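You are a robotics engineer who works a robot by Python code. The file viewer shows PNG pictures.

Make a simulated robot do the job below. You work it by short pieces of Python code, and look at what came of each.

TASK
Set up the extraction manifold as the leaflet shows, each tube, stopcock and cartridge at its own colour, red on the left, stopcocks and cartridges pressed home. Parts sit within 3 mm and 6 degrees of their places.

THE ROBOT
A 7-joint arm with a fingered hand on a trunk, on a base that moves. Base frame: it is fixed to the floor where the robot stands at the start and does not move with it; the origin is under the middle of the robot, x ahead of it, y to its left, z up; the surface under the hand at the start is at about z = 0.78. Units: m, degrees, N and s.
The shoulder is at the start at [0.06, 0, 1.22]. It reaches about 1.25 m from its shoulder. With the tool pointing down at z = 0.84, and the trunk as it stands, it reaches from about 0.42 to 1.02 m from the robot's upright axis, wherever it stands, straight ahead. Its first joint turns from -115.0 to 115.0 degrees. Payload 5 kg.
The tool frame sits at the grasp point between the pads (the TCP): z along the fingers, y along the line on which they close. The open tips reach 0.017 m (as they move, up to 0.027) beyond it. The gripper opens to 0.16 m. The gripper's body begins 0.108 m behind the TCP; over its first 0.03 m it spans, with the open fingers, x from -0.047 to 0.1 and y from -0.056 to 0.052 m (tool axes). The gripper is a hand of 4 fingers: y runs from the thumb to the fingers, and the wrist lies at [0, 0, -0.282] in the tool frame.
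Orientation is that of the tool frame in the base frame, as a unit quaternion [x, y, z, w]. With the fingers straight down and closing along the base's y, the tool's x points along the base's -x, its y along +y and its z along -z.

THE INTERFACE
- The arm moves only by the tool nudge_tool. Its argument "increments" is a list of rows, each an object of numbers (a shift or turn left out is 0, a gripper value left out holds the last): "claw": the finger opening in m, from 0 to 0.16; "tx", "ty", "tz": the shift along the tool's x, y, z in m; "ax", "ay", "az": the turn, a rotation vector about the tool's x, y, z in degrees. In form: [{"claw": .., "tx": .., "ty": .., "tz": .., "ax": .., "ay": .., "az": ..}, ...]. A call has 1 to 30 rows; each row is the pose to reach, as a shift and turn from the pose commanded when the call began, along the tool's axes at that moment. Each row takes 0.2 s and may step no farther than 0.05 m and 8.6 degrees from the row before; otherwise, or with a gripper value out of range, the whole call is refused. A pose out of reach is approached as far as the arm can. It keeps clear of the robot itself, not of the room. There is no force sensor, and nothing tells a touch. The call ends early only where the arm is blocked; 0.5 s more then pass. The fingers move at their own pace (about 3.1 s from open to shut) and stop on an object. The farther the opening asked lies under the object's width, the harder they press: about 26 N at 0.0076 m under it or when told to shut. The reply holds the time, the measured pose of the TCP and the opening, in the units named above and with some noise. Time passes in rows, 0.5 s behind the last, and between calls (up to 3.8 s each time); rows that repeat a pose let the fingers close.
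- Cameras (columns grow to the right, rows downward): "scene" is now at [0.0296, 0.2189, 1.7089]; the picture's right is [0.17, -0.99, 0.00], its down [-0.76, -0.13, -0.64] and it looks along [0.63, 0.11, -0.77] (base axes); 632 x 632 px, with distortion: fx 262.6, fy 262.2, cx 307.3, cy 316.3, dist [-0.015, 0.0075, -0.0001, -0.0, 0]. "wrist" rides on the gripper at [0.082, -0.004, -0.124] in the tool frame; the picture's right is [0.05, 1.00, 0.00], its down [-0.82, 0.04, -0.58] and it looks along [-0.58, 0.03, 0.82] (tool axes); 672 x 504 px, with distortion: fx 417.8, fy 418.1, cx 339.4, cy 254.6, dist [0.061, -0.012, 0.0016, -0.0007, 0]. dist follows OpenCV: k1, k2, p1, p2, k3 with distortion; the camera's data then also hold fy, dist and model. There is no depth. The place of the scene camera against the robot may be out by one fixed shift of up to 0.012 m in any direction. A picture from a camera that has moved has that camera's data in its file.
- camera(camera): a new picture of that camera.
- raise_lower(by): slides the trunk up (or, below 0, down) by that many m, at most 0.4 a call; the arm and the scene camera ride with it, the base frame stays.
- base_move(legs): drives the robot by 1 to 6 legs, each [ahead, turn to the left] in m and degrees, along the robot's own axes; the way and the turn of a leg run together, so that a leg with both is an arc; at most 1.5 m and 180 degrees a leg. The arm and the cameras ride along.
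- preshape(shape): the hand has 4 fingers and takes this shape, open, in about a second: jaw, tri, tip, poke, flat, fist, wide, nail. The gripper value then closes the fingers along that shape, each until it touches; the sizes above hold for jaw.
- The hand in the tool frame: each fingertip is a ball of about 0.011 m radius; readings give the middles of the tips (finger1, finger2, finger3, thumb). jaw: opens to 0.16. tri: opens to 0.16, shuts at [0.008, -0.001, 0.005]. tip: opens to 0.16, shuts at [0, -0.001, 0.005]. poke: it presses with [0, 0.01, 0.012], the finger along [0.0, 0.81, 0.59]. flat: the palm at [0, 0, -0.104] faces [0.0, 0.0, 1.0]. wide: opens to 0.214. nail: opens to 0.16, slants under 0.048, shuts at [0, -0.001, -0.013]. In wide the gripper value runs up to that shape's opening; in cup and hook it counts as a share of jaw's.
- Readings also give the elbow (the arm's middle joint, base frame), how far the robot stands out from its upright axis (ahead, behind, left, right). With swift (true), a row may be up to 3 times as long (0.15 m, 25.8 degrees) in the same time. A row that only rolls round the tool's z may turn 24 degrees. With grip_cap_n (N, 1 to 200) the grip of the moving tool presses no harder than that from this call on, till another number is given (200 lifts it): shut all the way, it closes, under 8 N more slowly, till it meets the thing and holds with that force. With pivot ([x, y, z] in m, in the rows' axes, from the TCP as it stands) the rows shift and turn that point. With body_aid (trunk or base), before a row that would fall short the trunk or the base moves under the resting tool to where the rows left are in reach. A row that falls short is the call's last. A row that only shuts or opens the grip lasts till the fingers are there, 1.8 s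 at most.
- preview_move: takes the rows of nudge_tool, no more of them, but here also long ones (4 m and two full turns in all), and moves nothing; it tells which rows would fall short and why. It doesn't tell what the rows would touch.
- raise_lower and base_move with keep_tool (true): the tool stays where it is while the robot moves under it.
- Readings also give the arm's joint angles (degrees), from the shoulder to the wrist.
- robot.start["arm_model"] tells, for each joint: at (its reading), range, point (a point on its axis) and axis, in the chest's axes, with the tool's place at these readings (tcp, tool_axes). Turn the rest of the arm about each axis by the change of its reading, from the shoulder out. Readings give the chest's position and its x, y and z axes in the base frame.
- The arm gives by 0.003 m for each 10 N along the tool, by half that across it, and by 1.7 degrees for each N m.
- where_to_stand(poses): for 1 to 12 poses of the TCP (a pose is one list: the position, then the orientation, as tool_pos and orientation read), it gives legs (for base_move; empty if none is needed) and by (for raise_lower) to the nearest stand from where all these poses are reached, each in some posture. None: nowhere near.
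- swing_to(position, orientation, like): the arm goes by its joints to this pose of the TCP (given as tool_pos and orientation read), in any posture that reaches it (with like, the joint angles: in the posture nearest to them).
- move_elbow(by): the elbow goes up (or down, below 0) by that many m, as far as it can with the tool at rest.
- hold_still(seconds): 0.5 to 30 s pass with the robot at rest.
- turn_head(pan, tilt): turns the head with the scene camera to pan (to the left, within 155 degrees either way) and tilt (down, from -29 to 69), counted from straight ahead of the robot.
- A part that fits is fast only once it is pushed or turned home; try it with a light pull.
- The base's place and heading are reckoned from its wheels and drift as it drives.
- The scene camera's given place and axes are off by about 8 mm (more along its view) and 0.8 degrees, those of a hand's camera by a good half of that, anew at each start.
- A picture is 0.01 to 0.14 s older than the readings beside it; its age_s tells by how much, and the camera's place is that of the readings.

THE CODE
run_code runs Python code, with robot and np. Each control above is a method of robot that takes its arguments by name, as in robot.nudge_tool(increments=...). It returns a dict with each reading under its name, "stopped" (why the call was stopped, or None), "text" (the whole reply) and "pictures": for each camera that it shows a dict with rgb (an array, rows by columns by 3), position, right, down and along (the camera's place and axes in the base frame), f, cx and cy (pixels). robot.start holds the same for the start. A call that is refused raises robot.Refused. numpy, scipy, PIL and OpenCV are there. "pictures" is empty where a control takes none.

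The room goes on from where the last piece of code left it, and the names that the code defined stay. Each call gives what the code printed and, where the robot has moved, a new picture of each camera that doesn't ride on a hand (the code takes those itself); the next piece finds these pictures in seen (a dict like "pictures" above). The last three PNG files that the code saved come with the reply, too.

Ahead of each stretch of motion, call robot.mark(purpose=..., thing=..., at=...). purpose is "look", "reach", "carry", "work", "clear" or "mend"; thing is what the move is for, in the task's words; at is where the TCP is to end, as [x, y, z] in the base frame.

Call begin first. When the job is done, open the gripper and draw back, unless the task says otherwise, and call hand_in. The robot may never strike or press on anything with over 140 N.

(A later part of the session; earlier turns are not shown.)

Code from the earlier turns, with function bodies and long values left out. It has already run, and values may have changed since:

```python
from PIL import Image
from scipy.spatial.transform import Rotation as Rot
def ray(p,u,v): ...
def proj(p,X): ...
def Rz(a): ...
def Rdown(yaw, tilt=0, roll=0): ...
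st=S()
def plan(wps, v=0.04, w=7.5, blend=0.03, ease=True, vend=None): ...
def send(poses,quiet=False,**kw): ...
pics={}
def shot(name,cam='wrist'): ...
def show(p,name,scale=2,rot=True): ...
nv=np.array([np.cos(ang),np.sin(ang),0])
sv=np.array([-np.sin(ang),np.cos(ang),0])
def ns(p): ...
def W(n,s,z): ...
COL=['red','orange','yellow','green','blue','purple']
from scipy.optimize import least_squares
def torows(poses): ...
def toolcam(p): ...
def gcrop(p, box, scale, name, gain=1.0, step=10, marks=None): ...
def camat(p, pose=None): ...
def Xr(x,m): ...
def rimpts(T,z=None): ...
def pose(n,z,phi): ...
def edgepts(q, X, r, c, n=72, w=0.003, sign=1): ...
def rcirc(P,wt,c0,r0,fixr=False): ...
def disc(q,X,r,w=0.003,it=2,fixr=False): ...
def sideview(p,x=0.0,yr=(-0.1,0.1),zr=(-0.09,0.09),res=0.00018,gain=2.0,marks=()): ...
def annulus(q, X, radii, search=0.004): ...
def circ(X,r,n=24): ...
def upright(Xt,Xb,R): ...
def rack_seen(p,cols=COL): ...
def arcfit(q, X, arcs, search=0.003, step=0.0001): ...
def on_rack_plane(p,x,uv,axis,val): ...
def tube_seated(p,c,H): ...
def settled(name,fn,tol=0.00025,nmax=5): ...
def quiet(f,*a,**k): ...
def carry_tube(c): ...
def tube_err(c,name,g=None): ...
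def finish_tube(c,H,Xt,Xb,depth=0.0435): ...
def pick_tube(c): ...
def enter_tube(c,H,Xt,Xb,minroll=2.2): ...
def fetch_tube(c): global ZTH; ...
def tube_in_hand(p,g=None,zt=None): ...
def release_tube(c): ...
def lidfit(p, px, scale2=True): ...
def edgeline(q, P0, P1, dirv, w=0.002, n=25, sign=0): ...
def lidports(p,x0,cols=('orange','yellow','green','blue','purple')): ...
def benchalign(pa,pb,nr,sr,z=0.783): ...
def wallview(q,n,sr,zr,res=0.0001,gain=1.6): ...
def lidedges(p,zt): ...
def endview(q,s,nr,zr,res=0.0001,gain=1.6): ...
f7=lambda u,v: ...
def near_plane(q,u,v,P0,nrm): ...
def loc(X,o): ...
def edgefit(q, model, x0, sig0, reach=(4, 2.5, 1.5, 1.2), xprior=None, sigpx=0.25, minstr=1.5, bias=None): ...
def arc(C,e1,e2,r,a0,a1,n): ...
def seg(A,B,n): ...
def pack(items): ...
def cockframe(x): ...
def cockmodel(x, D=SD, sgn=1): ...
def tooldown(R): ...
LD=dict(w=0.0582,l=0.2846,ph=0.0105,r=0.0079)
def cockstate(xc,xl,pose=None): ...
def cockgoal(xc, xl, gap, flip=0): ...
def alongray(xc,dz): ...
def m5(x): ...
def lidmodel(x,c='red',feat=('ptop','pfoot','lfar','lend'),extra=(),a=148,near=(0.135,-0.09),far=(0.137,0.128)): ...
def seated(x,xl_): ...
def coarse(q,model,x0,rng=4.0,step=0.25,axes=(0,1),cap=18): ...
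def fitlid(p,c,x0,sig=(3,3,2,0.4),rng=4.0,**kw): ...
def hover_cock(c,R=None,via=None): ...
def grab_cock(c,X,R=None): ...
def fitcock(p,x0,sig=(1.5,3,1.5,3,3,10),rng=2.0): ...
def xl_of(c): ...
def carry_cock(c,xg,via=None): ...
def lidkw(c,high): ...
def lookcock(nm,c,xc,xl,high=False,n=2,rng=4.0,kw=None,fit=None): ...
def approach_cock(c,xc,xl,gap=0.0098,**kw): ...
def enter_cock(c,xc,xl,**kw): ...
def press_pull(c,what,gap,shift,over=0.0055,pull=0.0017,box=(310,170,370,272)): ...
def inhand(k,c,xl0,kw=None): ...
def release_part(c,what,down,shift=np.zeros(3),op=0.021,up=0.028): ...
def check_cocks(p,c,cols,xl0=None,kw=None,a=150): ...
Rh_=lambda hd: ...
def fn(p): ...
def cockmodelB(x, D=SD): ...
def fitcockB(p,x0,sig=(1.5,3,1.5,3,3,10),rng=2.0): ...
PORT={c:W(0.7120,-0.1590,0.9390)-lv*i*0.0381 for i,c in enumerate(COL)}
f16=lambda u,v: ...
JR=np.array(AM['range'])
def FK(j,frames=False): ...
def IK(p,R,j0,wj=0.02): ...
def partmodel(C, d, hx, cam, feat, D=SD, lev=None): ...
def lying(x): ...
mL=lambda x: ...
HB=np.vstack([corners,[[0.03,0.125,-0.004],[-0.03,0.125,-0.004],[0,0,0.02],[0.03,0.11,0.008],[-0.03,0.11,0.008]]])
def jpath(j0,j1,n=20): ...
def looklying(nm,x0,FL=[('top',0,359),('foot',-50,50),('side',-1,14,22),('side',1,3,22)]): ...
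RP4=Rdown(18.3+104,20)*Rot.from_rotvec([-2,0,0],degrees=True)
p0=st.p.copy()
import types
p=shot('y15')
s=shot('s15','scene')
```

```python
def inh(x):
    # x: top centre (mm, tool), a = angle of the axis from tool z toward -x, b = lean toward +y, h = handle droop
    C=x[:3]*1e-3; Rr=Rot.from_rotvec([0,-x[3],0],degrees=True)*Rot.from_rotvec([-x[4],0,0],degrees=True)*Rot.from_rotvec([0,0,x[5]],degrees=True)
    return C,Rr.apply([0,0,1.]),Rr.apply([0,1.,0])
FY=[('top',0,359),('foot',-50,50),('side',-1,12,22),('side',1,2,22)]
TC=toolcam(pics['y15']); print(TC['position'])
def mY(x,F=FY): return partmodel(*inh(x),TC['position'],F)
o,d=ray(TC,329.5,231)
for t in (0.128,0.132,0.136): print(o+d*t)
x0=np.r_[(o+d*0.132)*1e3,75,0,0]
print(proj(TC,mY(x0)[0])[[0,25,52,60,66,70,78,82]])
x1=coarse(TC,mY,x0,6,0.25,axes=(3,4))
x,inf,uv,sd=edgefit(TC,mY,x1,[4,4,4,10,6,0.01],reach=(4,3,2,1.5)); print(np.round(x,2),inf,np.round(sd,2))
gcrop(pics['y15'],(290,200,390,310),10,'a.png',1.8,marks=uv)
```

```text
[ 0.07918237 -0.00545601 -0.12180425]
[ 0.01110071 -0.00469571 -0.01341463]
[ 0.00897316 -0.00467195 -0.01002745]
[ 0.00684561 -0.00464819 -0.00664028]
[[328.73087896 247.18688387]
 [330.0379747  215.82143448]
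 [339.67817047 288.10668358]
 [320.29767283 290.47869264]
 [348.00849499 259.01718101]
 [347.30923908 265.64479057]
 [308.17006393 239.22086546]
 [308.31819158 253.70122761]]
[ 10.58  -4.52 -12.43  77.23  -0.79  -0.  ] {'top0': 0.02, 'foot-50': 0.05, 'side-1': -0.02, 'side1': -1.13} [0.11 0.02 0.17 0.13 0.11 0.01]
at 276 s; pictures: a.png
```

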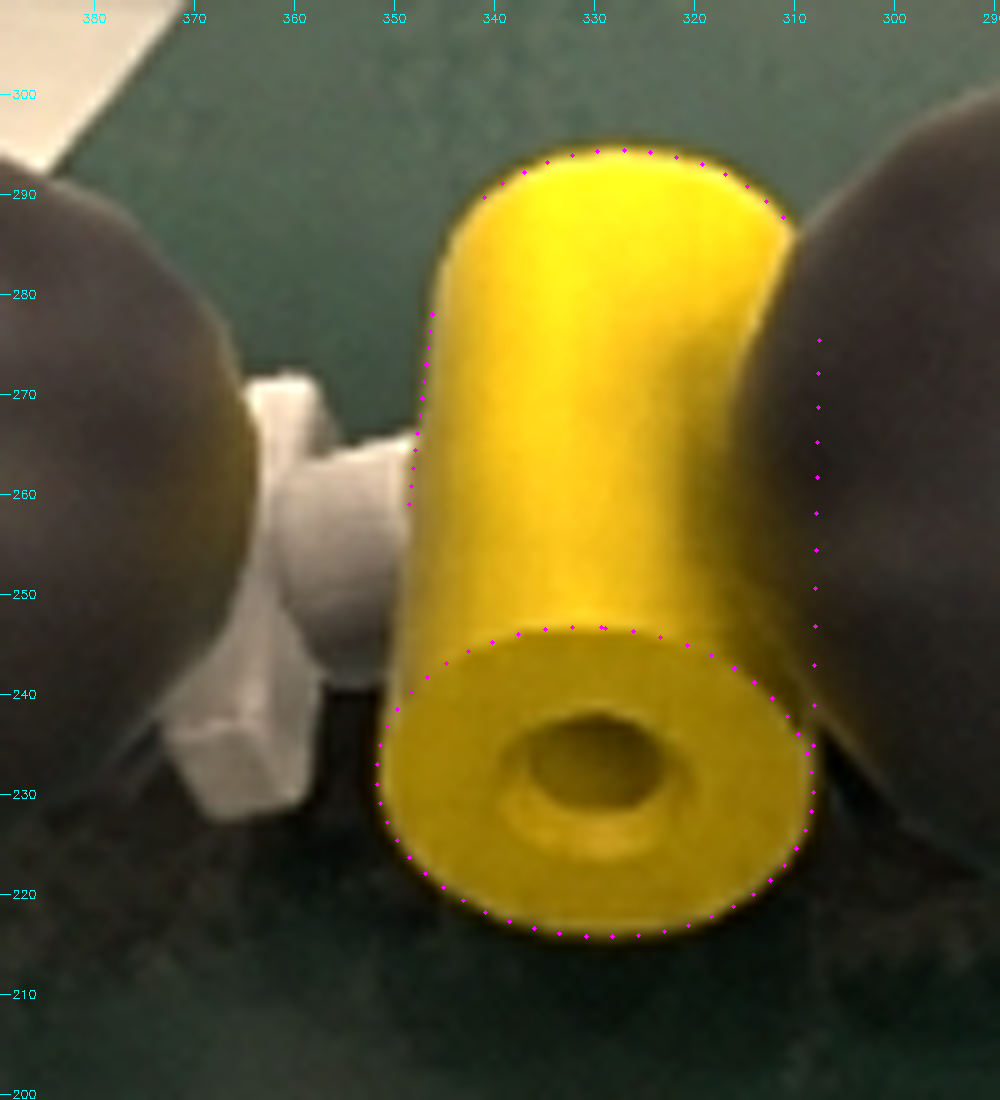

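```python
xY=x.copy()
obs=np.array([(373.2,235.5),(365,237.3),(361.2,228.7),(368.5,227.5)])
def levpts(h):
    y=xY.copy(); y[5]=h; C,d,hx=inh(y); hy=np.cross(d,hx)
    return np.array([C+d*0.0046+hx*a+hy*b for a,b in [(0.0147,-0.0024),(0.0107,-0.0024),(0.0107,0.0024),(0.0147,0.0024)]])
for h in range(-30,31,6):
    uv=proj(TC,levpts(h)); print(h,np.round(uv.mean(0)-obs.mean(0),1),np.round(uv,0).tolist())
```

```text
-30 [-3.6 -3.4] [[365.0, 222.0], [354.0, 226.0], [362.0, 235.0], [372.0, 232.0]]
-24 [-1.6 -0.8] [[368.0, 225.0], [357.0, 228.0], [363.0, 238.0], [374.0, 235.0]]
-18 [-0.1  2. ] [[370.0, 228.0], [359.0, 230.0], [364.0, 240.0], [375.0, 238.0]]
-12 [1.1 4.9] [[372.0, 231.0], [360.0, 232.0], [364.0, 243.0], [376.0, 242.0]]
-6 [1.9 7.9] [[374.0, 235.0], [362.0, 235.0], [364.0, 246.0], [376.0, 245.0]]
0 [ 2.3 10.9] [[375.0, 238.0], [363.0, 237.0], [363.0, 248.0], [376.0, 249.0]]
6 [ 2.2 14. ] [[376.0, 242.0], [363.0, 240.0], [362.0, 251.0], [375.0, 253.0]]
12 [ 1.7 17. ] [[376.0, 245.0], [364.0, 243.0], [361.0, 253.0], [374.0, 256.0]]
18 [ 0.8 20. ] [[376.0, 249.0], [364.0, 245.0], [359.0, 256.0], [372.0, 259.0]]
24 [-0.6 22.9] [[375.0, 252.0], [363.0, 248.0], [357.0, 258.0], [370.0, 263.0]]
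30 [-2.4 25.6] [[374.0, 256.0], [363.0, 250.0], [355.0, 260.0], [367.0, 266.0]]
at 276 s; pictures: none, as the robot has not moved
```

```python
xY[5]=-22
def Rplace(x,lean,hoff=0,lidyaw=-0.4):
    C,d,hx=inh(x); Rr=Rot.from_matrix(np.stack([hx,np.cross(d,hx),d],1))
    h=Rz(lidyaw+hoff).apply(-nv); dz=np.array([0,0,-1.]); Rw=Rot.from_matrix(np.stack([h,np.cross(dz,h),dz],1))
    return Rw*Rr.inv()*Rot.from_rotvec([0,-lean,0],degrees=True)
def tilt_of(R):
    z=R.apply([0,0,1.]); x_=R.apply([1,0,0.]); return np.round([np.degrees(np.arccos(-z[2])),np.degrees(np.arctan2(-z[1],-z[0])),np.degrees(np.arcsin(R.apply([0,1,0.])[2]))],1)
jc=np.array(st.last['joint angles'])
C,d,hx=inh(xY)
for lean in (0,5,-5):
  for hoff in (0,8):
    R=Rplace(xY,lean,hoff); P=PORT['yellow']-R.apply(C+d*0.0238)
    j,e=IK(P+[0,0,0.02],R,np.array([-14,47,-7,132,100,-60,88.])); F=FK(j,True)[2]
    print(lean,hoff,tilt_of(R),np.round(j),round(e,2),'wrist',np.round(ns(F[5]),3),'elbow',np.round(ns(F[3]),3))
    print('   ',np.round([ns(P+R.apply(h)-PORT['yellow'])*1e3 for h in HB[[0,2,9,12]]]).tolist())
print(np.round(ns(FK(jc,True)[2][0]),3))
```

```text
0 0 [77.2 85.7  0.8] [-11.  54.  -6. 117. 122. -78.  79.] 0.01 wrist [0.809 0.011 1.032] elbow [0.691 0.036 1.479]
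    [[88.0, 78.0, -12.0], [-12.0, 120.0, -10.0], [-120.0, 50.0, -16.0], [-111.0, 34.0, -19.0]]
0 8 [77.2 93.7  0.8] [-14.  53.  -7. 122. 115. -74.  82.] 0.0 wrist [0.774 0.022 1.032] elbow [0.684 0.055 1.485]
    [[76.0, 90.0, -12.0], [-29.0, 117.0, -10.0], [-126.0, 33.0, -16.0], [-114.0, 18.0, -19.0]]
5 0 [72.2 85.6  0.8] [ -9.  51.  -5. 119. 122. -74.  78.] 0.01 wrist [0.806 0.004 1.055] elbow [0.68  0.023 1.5  ]
    [[88.0, 79.0, -3.0], [-12.0, 120.0, -1.0], [-119.0, 52.0, -16.0], [-110.0, 35.0, -20.0]]
5 8 [72.2 93.6  0.8] [-12.  50.  -6. 123. 115. -70.  81.] 0.0 wrist [0.772 0.015 1.055] elbow [0.672 0.041 1.506]
    [[76.0, 90.0, -3.0], [-29.0, 117.0, -1.0], [-125.0, 35.0, -16.0], [-114.0, 20.0, -20.0]]
-5 0 [82.2 85.8  0.8] [-12.  57.  -7. 116. 122. -81.  80.] 0.01 wrist [0.811 0.016 1.009] elbow [0.701 0.048 1.457]
    [[87.0, 77.0, -21.0], [-13.0, 118.0, -20.0], [-121.0, 49.0, -16.0], [-111.0, 32.0, -18.0]]
-5 8 [82.2 93.8  0.8] [-15.  56.  -8. 120. 116. -78.  83.] 0.01 wrist [0.775 0.028 1.009] elbow [0.694 0.069 1.462]
    [[75.0, 89.0, -21.0], [-29.0, 116.0, -20.0], [-126.0, 32.0, -16.0], [-115.0, 16.0, -18.0]]
[ 0.268 -0.035  1.121]
at 276 s; pictures: none, as the robot has not moved
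```

```python
RY=Rplace(xY,4,0); PY=PORT['yellow']-RY.apply(C+d*0.0238)
j0,e=IK(W(0.63,0.55,0.88),st.R,jc); j1,e1=IK(PY+[0,0,0.06],RY,np.array([-9,51,-5,119,122,-74,78.])); print(np.round(j0),e,np.round(j1),e1)
for P,R,low,el in jpath(j0,j1,11): print(np.round(ns(P),3),tilt_of(R),round(np.degrees(np.arctan2(*R.apply([0,1,0.])[[1,0]]))-90,1),round(low,3))
```

```text
[-89.  60. -50. 108.  88.  55. 153.] 0.0025005974760123942 [-10.  47.  -5. 120. 122. -76.  76.] 0.0005033391304168682
[0.63 0.55 0.88] [ 20.1 -51.9   1.9] -237.0 0.861
[0.724 0.499 0.861] [ 18.7 -86.5  -7.9] -242.4 0.83
[0.806 0.427 0.849] [  20.1 -120.8  -16.4] -247.1 0.805
[0.868 0.337 0.844] [  23.6 -150.6  -23.3] -250.5 0.791
[0.908 0.235 0.846] [  28.6 -175.5  -28. ] -252.6 0.784
[0.921 0.128 0.854] [ 34.4 163.2 -29.8] -253.6 0.785
[0.91  0.025 0.87 ] [ 41.  144.4 -28.6] -254.4 0.798
[ 0.876 -0.068  0.893] [ 48.2 127.5 -24.3] -256.3 0.824
[ 0.826 -0.146  0.924] [ 56.  112.2 -17.6] -260.1 0.863
[ 0.766 -0.204  0.963] [64.3 98.3 -9. ] -266.0 0.916
[ 0.703 -0.243  1.009] [73.2 85.7  0.8] 85.9 0.98
at 276 s; pictures: none, as the robot has not moved
```

```python
def track(poses,j,wj=0.3):
    J=[]
    for P,R,_ in poses:
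        j,e=IK(P,R,j,wj); J.append(np.r_[j,e])
    return np.array(J)
def cand(ymid,tmid,rmid,smid,ymid2,tmid2,rmid2,smid2):
    return [(W(0.605,0.57,0.83),st.R,None,0.02),(W(0.66,smid,0.97),Rdown(ymid,tmid,rmid),None),(W(0.70,smid2,1.02),Rdown(ymid2,tmid2,rmid2),None),(PY+[0,0,0.06],RY,None)]
for a in [(110,0,0,0.42,95,-45,0,0.05),(112,-10,-15,0.42,100,-50,-20,0.05),(112,-10,15,0.42,100,-50,20,0.05),(105,-25,0,0.42,95,-65,0,0.1)]:
    ps=plan(cand(*a),v=0.046,w=7.5); J=track(ps,jc); print(a,len(ps),'max err',J[:,7].max().round(2),'max step',np.abs(np.diff(J[:,:7],axis=0)).max(0).round()); print(J[::4,:7].round().astype(int).tolist(),J[-1].round())
    r=robot.preview_move(increments=torows(ps[:30])); print(r['text'][:600])
```

```text
(110, 0, 0, 0.42, 95, -45, 0, 0.05) 23 max err 3.84 max step [ 4.  8. 11.  2.  6. 10.  6.]
[[-90, 66, -44, 106, 96, 51, 150], [-94, 59, -55, 111, 80, 54, 163], [-102, 77, -85, 115, 73, 79, 169], [-95, 84, -89, 119, 56, 80, 167], [-85, 93, -90, 121, 46, 74, 163], [-70, 104, -87, 122, 43, 64, 161]] [-64. 109. -86. 120.  42.  60. 162.   0.]
every row is in reach
fingertips at the last pose, as now bent (base frame): [[0.634, -0.008, 1.04], [0.728, 0.001, 1.012], [0.635, 0.009, 0.982], [0.766, 0.001, 1.012]]
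(112, -10, -15, 0.42, 100, -50, -20, 0.05) 23 max err 18.38 max step [ 6. 27. 19.  3.  9. 26.  7.]
[[-90, 66, -44, 106, 96, 51, 150], [-99, 61, -58, 112, 79, 49, 166], [-109, 101, -101, 117, 82, 89, 168], [-105, 111, -103, 126, 72, 85, 156], [-95, 119, -101, 131, 66, 77, 147], [-73, 124, -97, 125, 59, 74, 147]] [-63. 126. -98. 120.  56.  74. 149.   0.]
would fall short: row 6, 7, 8, 9, 10, 11, 12, 13, 14, 15, 16, 17, 18, 19, 20, 21, 22, 23 (row 6: the arm would meet the robot's body; short by 0.011 m and 2.0 degrees; another posture of the arm reaches the last pose; with body_aid the robot looks for a place from which the rows are in reach)
fingertips at the last pose, as now bent (base frame): [[0.634, -0.008, 1.04], [0.728, 0.001, 1.012], [0.635, 0.009, 0.982], [0.766, 0.001, 1.012]]
(112, -10, 15, 0.42, 100, -50, 20, 0.05) 23 max err 7.01 max step [ 4. 12. 15.  2. 10. 17.  9.]
[[-90, 66, -44, 106, 96, 51, 150], [-92, 64, -58, 105, 75, 64, 169], [-94, 93, -94, 102, 72, 108, 168], [-86, 98, -96, 108, 55, 105, 160], [-77, 106, -97, 113, 46, 94, 155], [-68, 117, -95, 119, 50, 76, 152]] [-64. 121. -94. 120.  52.  70. 152.   0.]
every row is in reach
fingertips at the last pose, as now bent (base frame): [[0.634, -0.008, 1.04], [0.728, 0.001, 1.012], [0.635, 0.009, 0.982], [0.766, 0.001, 1.012]]
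(105, -25, 0, 0.42, 95, -65, 0, 0.1) 25 max err 30.36 max step [ 5. 13. 14.  3.  9. 15. 10.]
[[-90, 66, -44, 106, 96, 51, 150], [-98, 67, -60, 106, 80, 61, 169], [-100, 109, -109, 101, 85, 112, 169], [-94, 114, -109, 103, 63, 111, 167], [-87, 123, -107, 110, 50, 102, 158], [-77, 127, -103, 119, 54, 89, 150], [-63, 130, -101, 120, 59, 78, 146]] [ -63.  130. -101.  120.   59.   78.  146.    0.]
would fall short: row 6, 7, 8, 9, 10, 11, 12, 13, 14, 15, 16, 17, 18, 19, 20, 21, 22, 23, 24, 25 (row 6: joint 7 at its end (1 is at the shoulder); short by 0.022 m and 5.0 degrees; another posture of the arm reaches the last pose; with body_aid the robot looks for a place from which the rows are in reach)
fingertips at the last pose, as now bent (base frame): [[0.634, -0.008, 1.04], [0.728, 0.001, 1.012], [0.635, 0.009, 0.982], [0.766, 0.001, 1.012]]
at 276 s; pictures: scene
```

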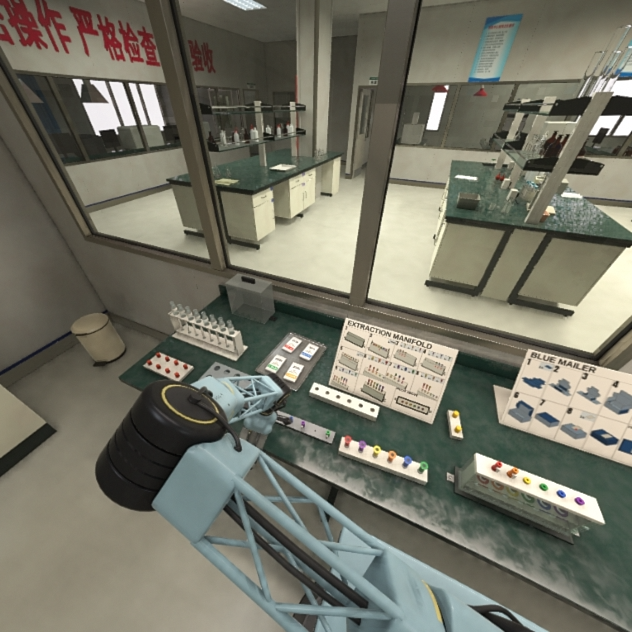

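```python
for a in [(110,0,0,0.42,95,-45,0,0.05),(102,8,0,0.42,80,-35,0,0.05),(100,10,0,0.42,70,-35,0,0.05)]:
    ps=plan(cand(*a),v=0.046,w=7.5); J=track(ps,jc); print(a,len(ps),J[:,7].max().round(2))
    for j in list(J[::4,:7])+[J[-1,:7]]:
        P,R,F=FK(j,True); print('  ',j.round().astype(int).tolist(),'tcp',ns(P).round(2),'elbow',ns(F[3]).round(2),'wrist',ns(F[5]).round(2),'low',(P+R.apply(HB))[:,2].min().round(3))
    print(robot.preview_move(increments=torows(ps[:30]))['text'][:200])
print(st.last['elbow'],ns(np.array(st.last['elbow'])))
```

```text
(110, 0, 0, 0.42, 95, -45, 0, 0.05) 23 3.84
   [-90, 66, -44, 106, 96, 51, 150] tcp [0.59 0.58 0.8 ] elbow [0.31 0.43 1.4 ] wrist [0.62 0.48 1.06] low 0.778
   [-94, 59, -55, 111, 80, 54, 163] tcp [0.63 0.5  0.89] elbow [0.28 0.41 1.45] wrist [0.65 0.45 1.17] low 0.874
   [-102, 77, -85, 115, 73, 79, 169] tcp [0.67 0.36 0.98] elbow [0.22 0.45 1.33] wrist [0.67 0.39 1.26] low 0.959
   [-95, 84, -89, 119, 56, 80, 167] tcp [0.69 0.18 1.  ] elbow [0.27 0.46 1.27] wrist [0.71 0.32 1.25] low 0.983
   [-85, 93, -90, 121, 46, 74, 163] tcp [0.7  0.   1.02] elbow [0.36 0.46 1.19] wrist [0.76 0.21 1.2 ] low 0.991
   [-70, 104, -87, 122, 43, 64, 161] tcp [ 0.7  -0.18  1.01] elbow [0.48 0.4  1.09] wrist [0.79 0.06 1.12] low 0.983
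   [-64, 109, -86, 120, 42, 60, 162] tcp [ 0.7  -0.24  1.01] elbow [0.52 0.37 1.05] wrist [0.81 0.01 1.09] low 0.98
every row is in reach
fingertips at the last pose, as now bent (base frame): [[0.634, -0.008, 1.04], [0.728, 0.001, 1.012], [0.635, 0.009, 0.982], [0.766, 0.001, 1.012]]
(102, 8, 0, 0.42, 80, -35, 0, 0.05) 23 7.53
   [-90, 66, -44, 106, 96, 51, 150] tcp [0.59 0.58 0.8 ] elbow [0.31 0.43 1.4 ] wrist [0.62 0.48 1.06] low 0.778
   [-92, 58, -53, 113, 85, 52, 162] tcp [0.63 0.5  0.89] elbow [0.29 0.4  1.46] wrist [0.64 0.43 1.17] low 0.874
   [-100, 75, -85, 120, 82, 80, 169] tcp [0.67 0.35 0.98] elbow [0.23 0.45 1.34] wrist [0.67 0.34 1.26] low 0.958
   [-91, 91, -96, 121, 68, 94, 168] tcp [0.69 0.18 1.  ] elbow [0.31 0.46 1.22] wrist [0.73 0.27 1.27] low 0.984
   [-78, 99, -97, 120, 54, 88, 163] tcp [0.7  0.   1.02] elbow [0.42 0.44 1.15] wrist [0.79 0.17 1.23] low 0.992
   [-68, 111, -93, 121, 50, 73, 155] tcp [ 0.7  -0.18  1.01] elbow [0.49 0.38 1.04] wrist [0.81 0.06 1.13] low 0.982
   [-64, 117, -91, 120, 49, 66, 155] tcp [ 0.7  -0.24  1.01] elbow [0.51 0.34 0.99] wrist [0.81 0.01 1.09] low 0.98
every row is in reach
fingertips at the last pose, as now bent (base frame): [[0.634, -0.008, 1.04], [0.728, 0.001, 1.012], [0.635, 0.009, 0.982], [0.766, 0.001, 1.012]]
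(100, 10, 0, 0.42, 70, -35, 0, 0.05) 23 11.72
   [-90, 66, -44, 106, 96, 51, 150] tcp [0.59 0.58 0.8 ] elbow [0.31 0.43 1.4 ] wrist [0.62 0.48 1.06] low 0.778
   [-92, 58, -53, 114, 86, 52, 161] tcp [0.63 0.5  0.89] elbow [0.29 0.4  1.47] wrist [0.64 0.43 1.17] low 0.874
   [-100, 74, -85, 122, 84, 80, 169] tcp [0.67 0.35 0.98] elbow [0.23 0.45 1.35] wrist [0.67 0.33 1.26] low 0.958
   [-86, 104, -106, 120, 74, 111, 168] tcp [0.69 0.18 1.  ] elbow [0.35 0.45 1.11] wrist [0.74 0.26 1.27] low 0.984
   [-73, 110, -106, 118, 59, 103, 162] tcp [0.7  0.   1.02] elbow [0.45 0.4  1.06] wrist [0.81 0.15 1.23] low 0.991
   [-65, 123, -102, 119, 57, 84, 150] tcp [ 0.7  -0.18  1.01] elbow [0.49 0.33 0.96] wrist [0.81 0.05 1.13] low 0.98
   [-63, 129, -100, 120, 58, 76, 147] tcp [ 0.7  -0.24  1.01] elbow [0.49 0.29 0.91] wrist [0.81 0.01 1.09] low 0.98
would fall short: row 9, 10 (row 9: joint 7 at its end (1 is at the shoulder); short by 0.023 m and 3.0 degrees; another posture of the arm reaches the last pose; with body_aid the robot looks for a p
[0.1556, 0.508, 1.3897] [0.3072 0.4335 1.3897]
at 276 s; pictures: scene
```

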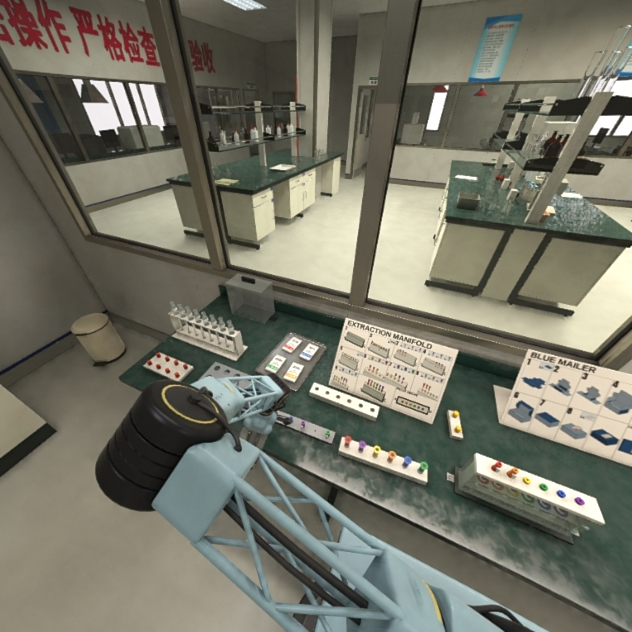

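```python
best=None
for a in [(110,0,0,0.42,95,-45,0,0.05),(114,0,0,0.42,104,-45,0,0.05),(116,5,0,0.42,108,-45,0,0.05),(116,5,5,0.42,106,-45,6,0.05)]:
    wp=cand(*a); wp[-1]=(PY+[0,0,0.05],RY,None); wp.append((PY+[0,0,0.020],RY,None,0.012))
    ps=plan(wp,v=0.046,w=7.5); J=track(ps,jc); t=robot.preview_move(increments=torows(ps[:30]))['text']
    print(a,len(ps),J[:,7].max().round(1),J[-1,:7].round(),ns(FK(J[-1,:7],True)[2][3]).round(2),t[:40])
    if t.startswith('every') and (best is None or J[-1,1]<best[0]): best=(J[-1,1],ps,a)
print(best[2])
robot.mark(purpose='mend',thing='yellow stopcock (picked up again; carry to its port)',at=list(PY))
r=send(best[1],grip_cap_n=5); print(ns(np.array(r['elbow'])),r['fingertips'])
p=shot('y16'); p=shot('y16'); show(p,'b.png',2,True); gcrop(p,(270,160,410,340),6,'a.png',1.3)
```

```text
(110, 0, 0, 0.42, 95, -45, 0, 0.05) 26 3.9 [-65. 111. -83. 118.  44.  61. 164.] [0.51 0.36 1.03] would fall short: row 24, 25, 26 (row 24
(114, 0, 0, 0.42, 104, -45, 0, 0.05) 26 1.7 [-64. 106. -80. 118.  39.  57. 169.] [0.52 0.37 1.07] would fall short: row 24, 25, 26 (row 24
(116, 5, 0, 0.42, 108, -45, 0, 0.05) 26 0.4 [-64. 106. -80. 118.  39.  57. 169.] [0.52 0.37 1.07] would fall short: row 24, 25, 26 (row 24
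(116, 5, 5, 0.42, 106, -45, 6, 0.05) 26 0.4 [-64. 106. -80. 118.  39.  57. 169.] [0.52 0.37 1.07] would fall short: row 24, 25, 26 (row 24
Traceback (most recent call last):
  File "code167", line 8, in <module>
    print(best[2])
          ~~~~^^^
TypeError: 'NoneType' object is not subscriptable
at 276 s; pictures: scene
```

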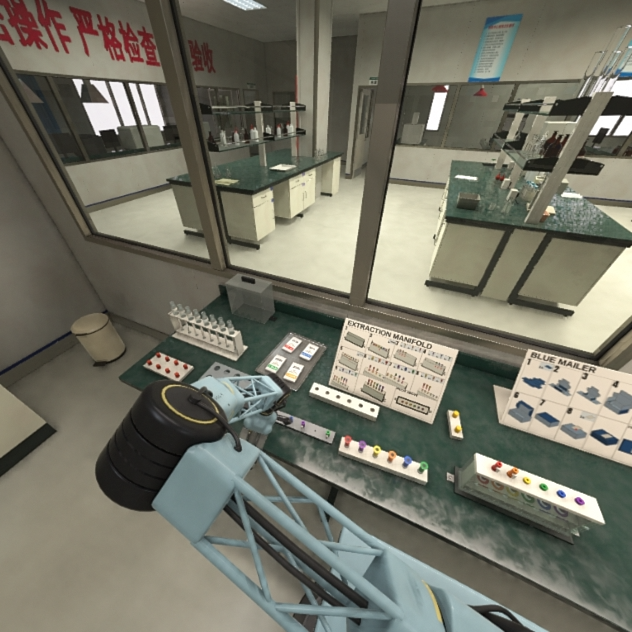

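```python
print(t)
def torow_prev(ps): return robot.preview_move(increments=torows(ps))['text'].split('\n')[0]
for lean,hoff in [(4,0),(4,10),(4,20),(7,10)]:
    R=Rplace(xY,lean,hoff); P=PORT['yellow']-R.apply(C+d*0.0238)
    wp=cand(114,0,0,0.42,104+hoff/2,-45,0,0.05); wp[-1]=(P+[0,0,0.05],R,None); wp.append((P+[0,0,-0.003],R,None,0.02))
    ps=plan(wp,v=0.046,w=7.5); print(lean,hoff,len(ps),torow_prev(ps)[:300])
```

```text
would fall short: row 24, 25, 26 (row 24: the arm would meet the robot's body; short by 0.012 m and 0.0 degrees; another posture of the arm reaches the last pose; with body_aid the robot looks for a place from which the rows are in reach)
fingertips at the last pose, as now bent (base frame): [[0.634, -0.008, 1.0], [0.728, 0.001, 0.972], [0.634, 0.009, 0.942], [0.766, 0.001, 0.972]]
4 0 26 would fall short: row 24, 25, 26 (row 24: the arm would meet the robot's body; short by 0.02 m and 0.0 degrees; another posture of the arm reaches the last pose; with body_aid the robot looks for a place from which the rows are in reach)
4 10 26 would fall short: row 25, 26 (row 25: the arm would meet the robot's body; short by 0.013 m and 0.0 degrees; another posture of the arm reaches the last pose; with body_aid the robot looks for a place from which the rows are in reach)
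4 20 26 every row is in reach
7 10 26 every row is in reach
at 276 s; pictures: scene
```

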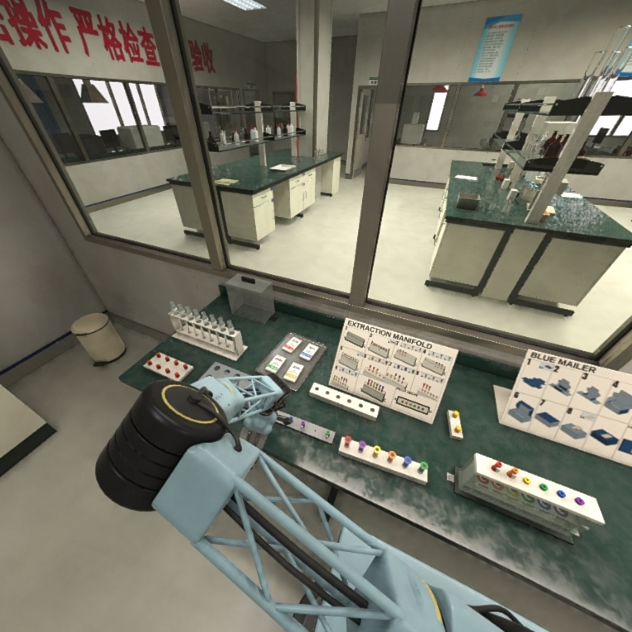

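```python
def jway(ja,jb,Ps,fs):
    out=[]; j=ja.copy()
    for P,f in zip(Ps,fs):
        jj=ja+(jb-ja)*f
        def g(y):
            k=jj.copy(); k[[0,1,3]]=y; return (FK(k)[0]-P)*1e3
        o=least_squares(g,j[[0,1,3]],bounds=(JR[[0,1,3],0]+3,JR[[0,1,3],1]-3)); j=jj.copy(); j[[0,1,3]]=o.x
        p_,R_,F=FK(j,True); out.append((P,R_,j.copy(),np.linalg.norm(o.fun),F))
    return out
ja,_=IK(W(0.61,0.565,0.85),st.R,jc); jb,_=IK(PY+[0,0,0.055],RY,np.array([-9,51,-5,119,122,-74,78.]))
fs=np.linspace(0,1,9)[1:-1]
Ps=[W(np.interp(f,[0,0.25,0.5,0.75,1],[0.61,0.70,0.77,0.76,0.70]),0.565+(-0.24-0.565)*f,np.interp(f,[0,0.2,0.5,1],[0.85,0.96,1.02,1.01])) for f in fs]
ww=jway(ja,jb,Ps,fs)
for P,R,j,e,F in ww: print(ns(P).round(2),tilt_of(R),j.round().astype(int).tolist(),round(e,1),'wrist',ns(F[5]).round(2),'elbow',ns(F[3]).round(2),'low',(P+R.apply(HB))[:,2].min().round(3))
wp=[(W(0.61,0.565,0.85),st.R,None,0.025)]+[(w_[0],w_[1],None) for w_ in ww]+[(PY+[0,0,0.055],RY,None),(PY+[0,0,-0.003],RY,None,0.03)]
ps=plan(wp,v=0.046,w=7.5); print(len(ps),torow_prev(ps[:30]))
J=track(ps,jc); print(J[::3].round().astype(int))
```

```text
[0.66 0.46 0.92] [ 21.9 -83.3  -5.8] [-83, 46, -42, 122, 95, 37, 143] 0.0 wrist [0.63 0.36 1.18] elbow [0.35 0.34 1.55] low 0.89
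[0.7  0.36 0.97] [  23.3 -112.5  -13.9] [-74, 33, -37, 131, 99, 21, 133] 0.0 wrist [0.63 0.28 1.23] elbow [0.38 0.25 1.62] low 0.927
[0.74 0.26 1.  ] [  24.2 -144.8  -22. ] [-65, 26, -32, 135, 103, 5, 124] 0.0 wrist [0.62 0.23 1.25] elbow [0.4  0.18 1.65] low 0.942
[0.77 0.16 1.02] [  28.8 -176.2  -28.7] [-56, 23, -26, 136, 107, -11, 114] 0.0 wrist [0.64 0.2  1.27] elbow [0.41 0.14 1.67] low 0.959
[0.76 0.06 1.02] [ 35.7 153.  -28.5] [-49, 25, -21, 136, 110, -28, 105] 0.0 wrist [0.65 0.18 1.25] elbow [0.44 0.14 1.66] low 0.948
[ 0.76 -0.04  1.01] [ 47.2 128.5 -22.4] [-39, 31, -16, 133, 114, -44, 95] 0.0 wrist [0.69 0.16 1.21] elbow [0.5  0.13 1.63] low 0.949
[ 0.73 -0.14  1.01] [ 60.6 107.2 -10.8] [-27, 38, -10, 129, 118, -60, 85] 0.0 wrist [0.73 0.11 1.15] elbow [0.58 0.11 1.59] low 0.962
28 every row is in reach
[[-90  66 -44 106  96  51 150   0]
 [-90  60 -49 111  93  52 150   0]
 [-92  52 -57 125  99  47 144   0]
 [-95  49 -67 133  99  40 140   0]
 [-95  52 -76 136  91  32 143   0]
 [-93  64 -81 137  75  31 152   1]
 [-87  80 -83 133  60  37 161   0]
 [-79  93 -83 129  47  45 165   0]
 [-66 102 -82 121  38  55 167   0]
 [-64 109 -79 117  42  58 169   0]]
at 276 s; pictures: scene
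```

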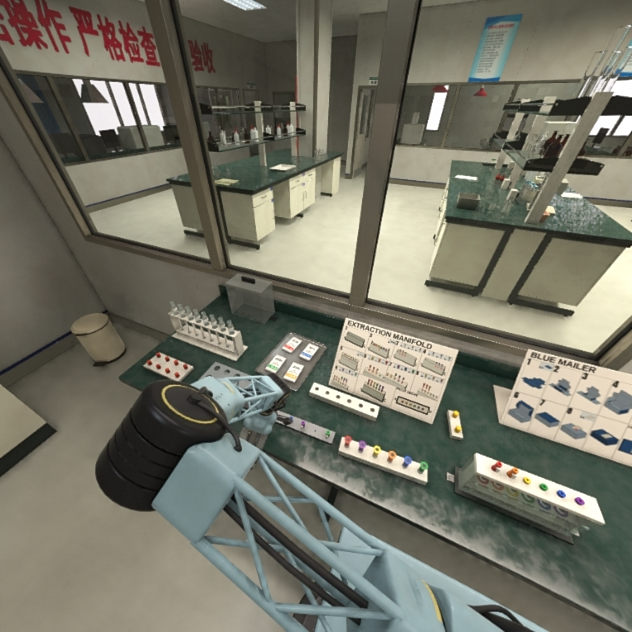

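```python
Rt=Rplace(xY,-3,-8); Pt=PY+[0,0,-0.03]
def mk(extra,nmid=0.77):
    Ps=[W(np.interp(f,[0,0.25,0.5,0.75,1],[0.61,0.70,nmid,nmid-0.01,0.70]),0.565+(-0.24-0.565)*f,np.interp(f,[0,0.2,0.5,1],[0.85,0.96,1.02,1.01])) for f in fs]
    ww=jway(ja,jb,Ps,fs)
    return [(W(0.61,0.565,0.85),st.R,None,0.025)]+[(w_[0],Rot.from_rotvec(-sv*extra*np.sin(np.pi*f)**1.0,degrees=True)*w_[1],None) for w_,f in zip(ww,fs)]+[(PY+[0,0,0.055],RY,None)]
for extra in (0,10,20,30):
    wp=mk(extra); ps=plan(wp+[(Pt,Rt,None)],v=0.046,w=7.5); J=track(ps,jc)
    print(extra,len(ps),J[-1].round(),min((P+R.apply(HB))[:,2].min() for P,R,_ in ps[8:20]).round(3),torow_prev(ps[:30])[:150])
```

```text
0 28 [-62. 125. -86. 109.  46.  76. 169.   1.] 0.926 every row is in reach
10 28 [-62. 125. -86. 109.  46.  76. 169.   1.] 0.915 every row is in reach
20 29 [-32.  70. -33. 109. 149. -65.  60.   0.] 0.903 every row is in reach
30 30 [-35.  72. -37. 109. 153. -63.  56.   0.] 0.891 would fall short: row 11, 12, 13, 14, 15, 16, 17 (row 11: the arm would meet the robot's body; short by 0.028 m and 5.0 degrees; another posture of th
at 276 s; pictures: scene
```

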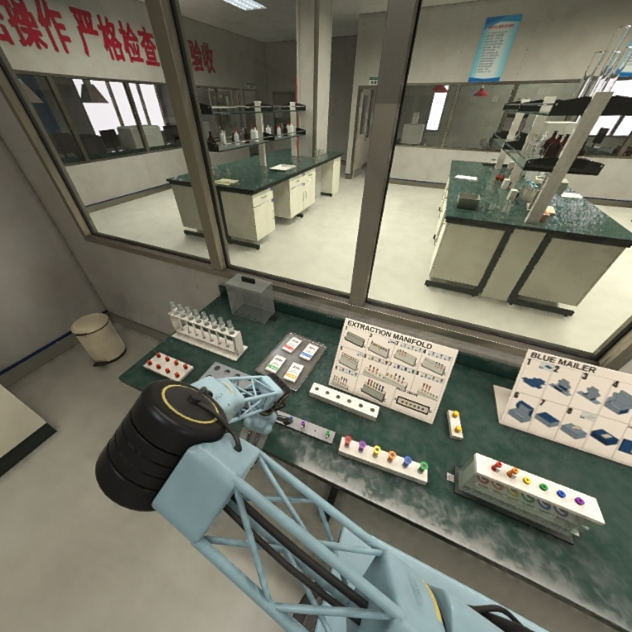

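```python
def clear(ps):
    m=dict(lid=9,cart=9,leaf=9)
    for P,R,_ in ps:
        Q=np.array([ns(q) for q in P+R.apply(HB)])
        for k,lo,hi in [('lid',[0.68,-0.40,0],[0.745,-0.11,0.93]),('cart',[0.64,-0.01,0],[0.70,0.26,0.865])]:
            m[k]=min(m[k],np.linalg.norm(np.maximum(np.maximum(lo-Q,Q-hi),0),axis=1).min())
        m['leaf']=min(m['leaf'],(0.877+0.25*(Q[:,2]-0.783)-Q[:,0]).min())
    return {k:round(v,3) for k,v in m.items()}
wp=mk(10); wp=[wp[0]]+[(a+[0,0,0.015],b,c) for a,b,c in wp[1:-1]]+[wp[-1]]
t=torow_prev(plan(wp+[(Pt,Rt,None)],v=0.046,w=7.5)[:30]); print(t)
ps=plan(wp+[(PY+[0,0,0.020],RY,None,0.014)],v=0.046,w=7.5); cl=clear(ps); print(len(ps),cl)
assert t.startswith('every') and min(cl.values())>0.02
robot.mark(purpose='mend',thing='yellow stopcock (picked up again; carry to its port)',at=list(PY))
r=send(ps,grip_cap_n=5); print(ns(np.array(r['elbow'])),r['fingertips'])
p=shot('y16'); p=shot('y16'); show(p,'b.png',2,True); gcrop(p,(270,160,410,340),6,'a.png',1.3)
```

```text
every row is in reach
29 {'lid': np.float64(0.026), 'cart': np.float64(0.075), 'leaf': np.float64(0.112)}
t 282.4 pos [0.7432, -0.0103, 0.9685] err mm [-0.8 -0.3 -0.6] deg [-0.12 -0.02 -0.3 ] w 0.0129 j [-34.8, 59.6, -34.9, 118.3, 141.6, -56.9, 60.8]
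[0.6519 0.1942 1.4415] [[0.0302, 0.1084, -0.0034], [0.0001, 0.0158, -0.0108], [-0.0296, 0.1077, -0.003], [0.0011, -0.0208, -0.0137]]
at 282 s; pictures: scene, b.png, a.png
```

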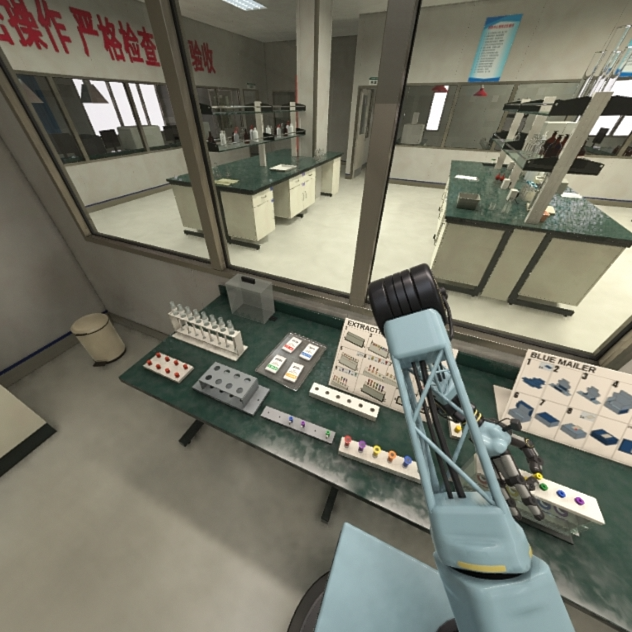

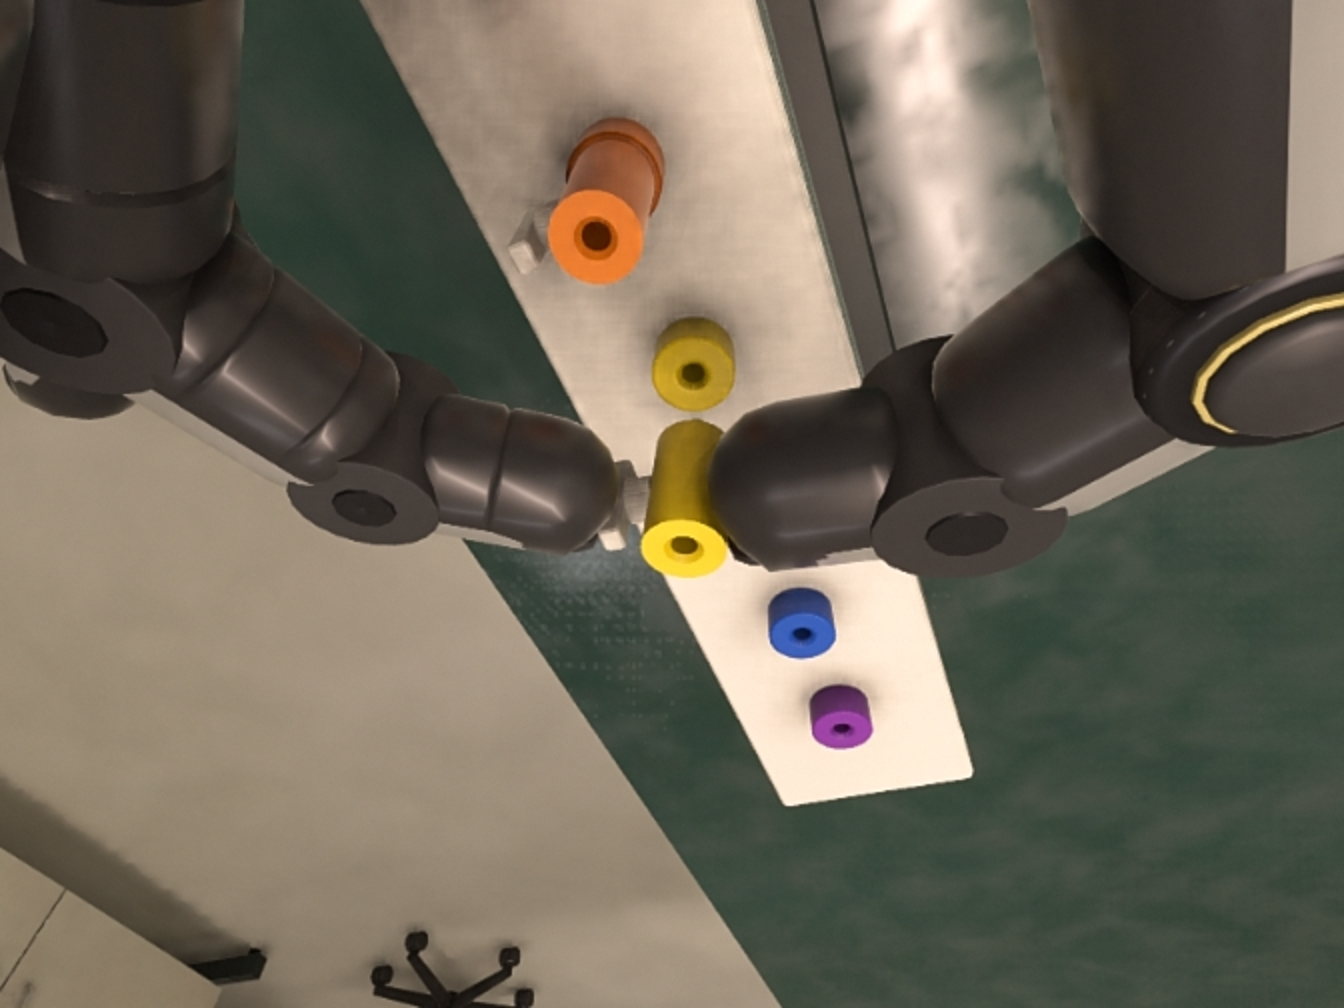

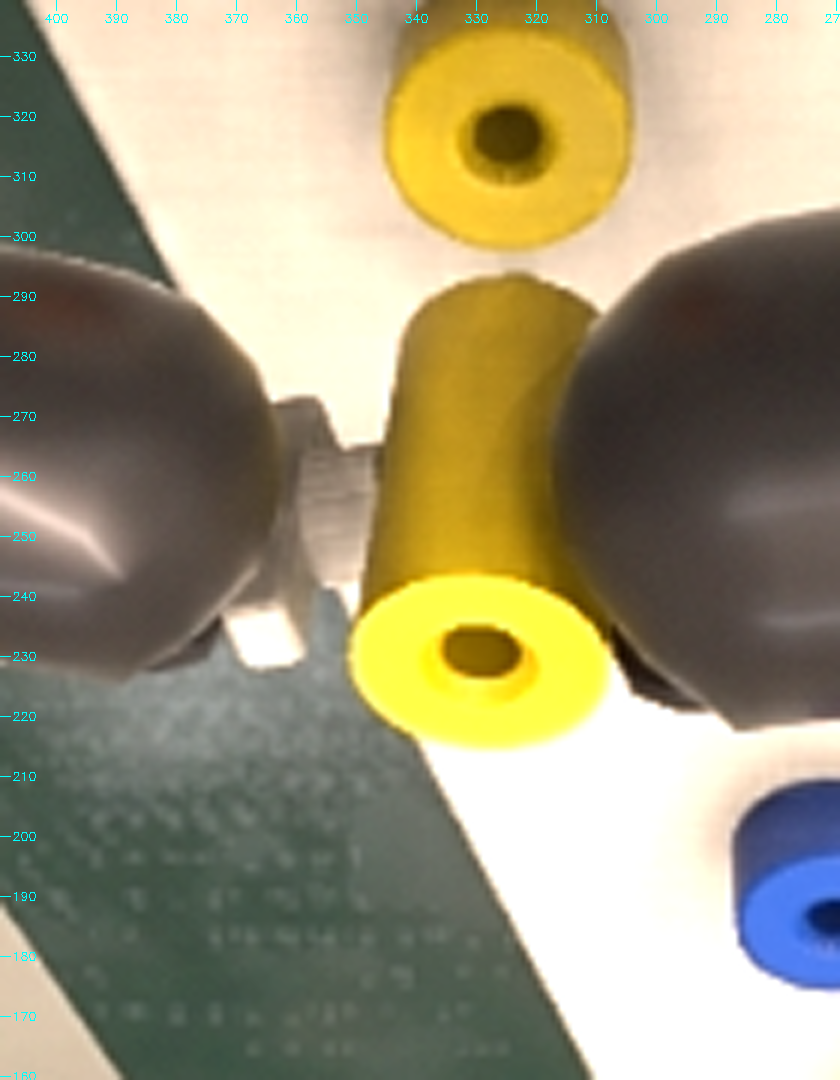

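```python
def lid6(x,c='yellow',yel=(0,359),oth=('blue','purple'),foot=True,bore=True):
    Rl=Rot.from_rotvec(nv*x[4]+sv*x[5],degrees=True)*Rz(x[3]); Cc=W(*(x[:3]*1e-3)); en,es,ez=Rl.apply(nv),Rl.apply(sv),Rl.apply([0,0,1.])
    Pk=lambda k:Cc-es*(COL.index(k)-COL.index(c))*0.0381; it=[]
    if yel: it+=[('ytop',arc(Cc,en,es,LD['r'],yel[0],yel[1],30))]
    if foot: it+=[('yfoot',arc(Cc-ez*LD['ph'],en,es,LD['r'],10,130,20))]
    if bore: it+=[('ycsk',arc(Cc,en,es,0.00305,-10,150,12))]
    for k in oth: it+=[(k,arc(Pk(k),en,es,LD['r'],170,340,16)),(k+'f',arc(Pk(k)-ez*LD['ph'],en,es,LD['r'],20,140,12))]
    it+=[('otop',arc(Pk('orange')+ez*0.0238,en,es,0.00673,150,350,20)),('ofoot',arc(Pk('orange')-ez*LD['ph'],en,es,LD['r'],20,130,12))]
    return pack(it)
FY2=[('top',100,300),('foot',-60,-15),('foot',15,45),('side',-1,14,22),('side',-1,1,4),('bore',0,359)]
def lookY(nm,xy,xl,kw={},n=0,F=FY2,rng=5):
    for _ in range(n): shot(nm)
    p=pics[nm]; q=camat(p); TC=toolcam(p)
    m=lambda x:lid6(x,**kw); y=coarse(q,m,xl,rng,0.25); xl,inf,uvl,sd=edgefit(q,m,y,[3,3,3,1,1,1],reach=(3,2,1.5)); print('lid',xl.round(2).tolist(),inf,sd.round(2))
    m=lambda x:partmodel(*inh(x),TC['position'],F); y=coarse(TC,m,xy,5,0.25,axes=(3,4)); xy,inf,uvc,sd=edgefit(TC,m,y,[2,2,2,5,5,0.01],reach=(3,2,1.5)); print('part',xy.round(2).tolist(),inf,sd.round(2))
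    C,d,hx=inh(xy); tp,tR=p['cmd']; Pp=W(*(xl[:3]*1e-3))
    for nm_,l in [('top',0),('foot',0.0238),('tip',0.0302)]: print(nm_,(ns(tp+tR.apply(C+d*l)-Pp)*1e3).round(2),end=' ')
    print('tilt',np.degrees(np.arccos(-tR.apply(d)[2])).round(1))
    Image.fromarray(np.hstack([gcrop(p,(295,205,385,350),7,None,1.1),gcrop(p,(295,205,385,350),7,None,1.1,marks=np.vstack([uvl,uvc]))])).save('a.png')
    gcrop(p,(220,110,440,460),3,'b.png',1.0,step=20,marks=np.vstack([uvl,uvc]))
    return xy,xl
xY2,xlY=lookY('y16',xY,np.r_[ns(PORT['yellow'])*1e3,-0.4,0,0])
```

```text
lid [712.42, -232.45, 938.83, -0.14, 0.12, 0.31] {'ytop': 0.02, 'yfoot': -0.42, 'ycsk': -0.23, 'blue': -0.37, 'bluef': -1.07, 'purple': -0.45, 'purplef': -1.01, 'otop': 0.02, 'ofoot': 0.13} [0.03 0.07 0.14 0.03 0.05 0.12]
part [10.1, -4.69, -10.43, 79.74, -2.49, -22.0] {'top100': -0.0, 'foot-60': -0.04, 'foot15': 0.01, 'side-1': 0.1, 'bore': 0.08} [0.14 0.02 0.25 0.26 0.12 0.01]
top [-2.1 -6.  42.9] foot [-0.4 -3.8 19.2] tip [ 0.1 -3.2 12.9] tilt 6.7
at 282 s; pictures: a.png, b.png
```

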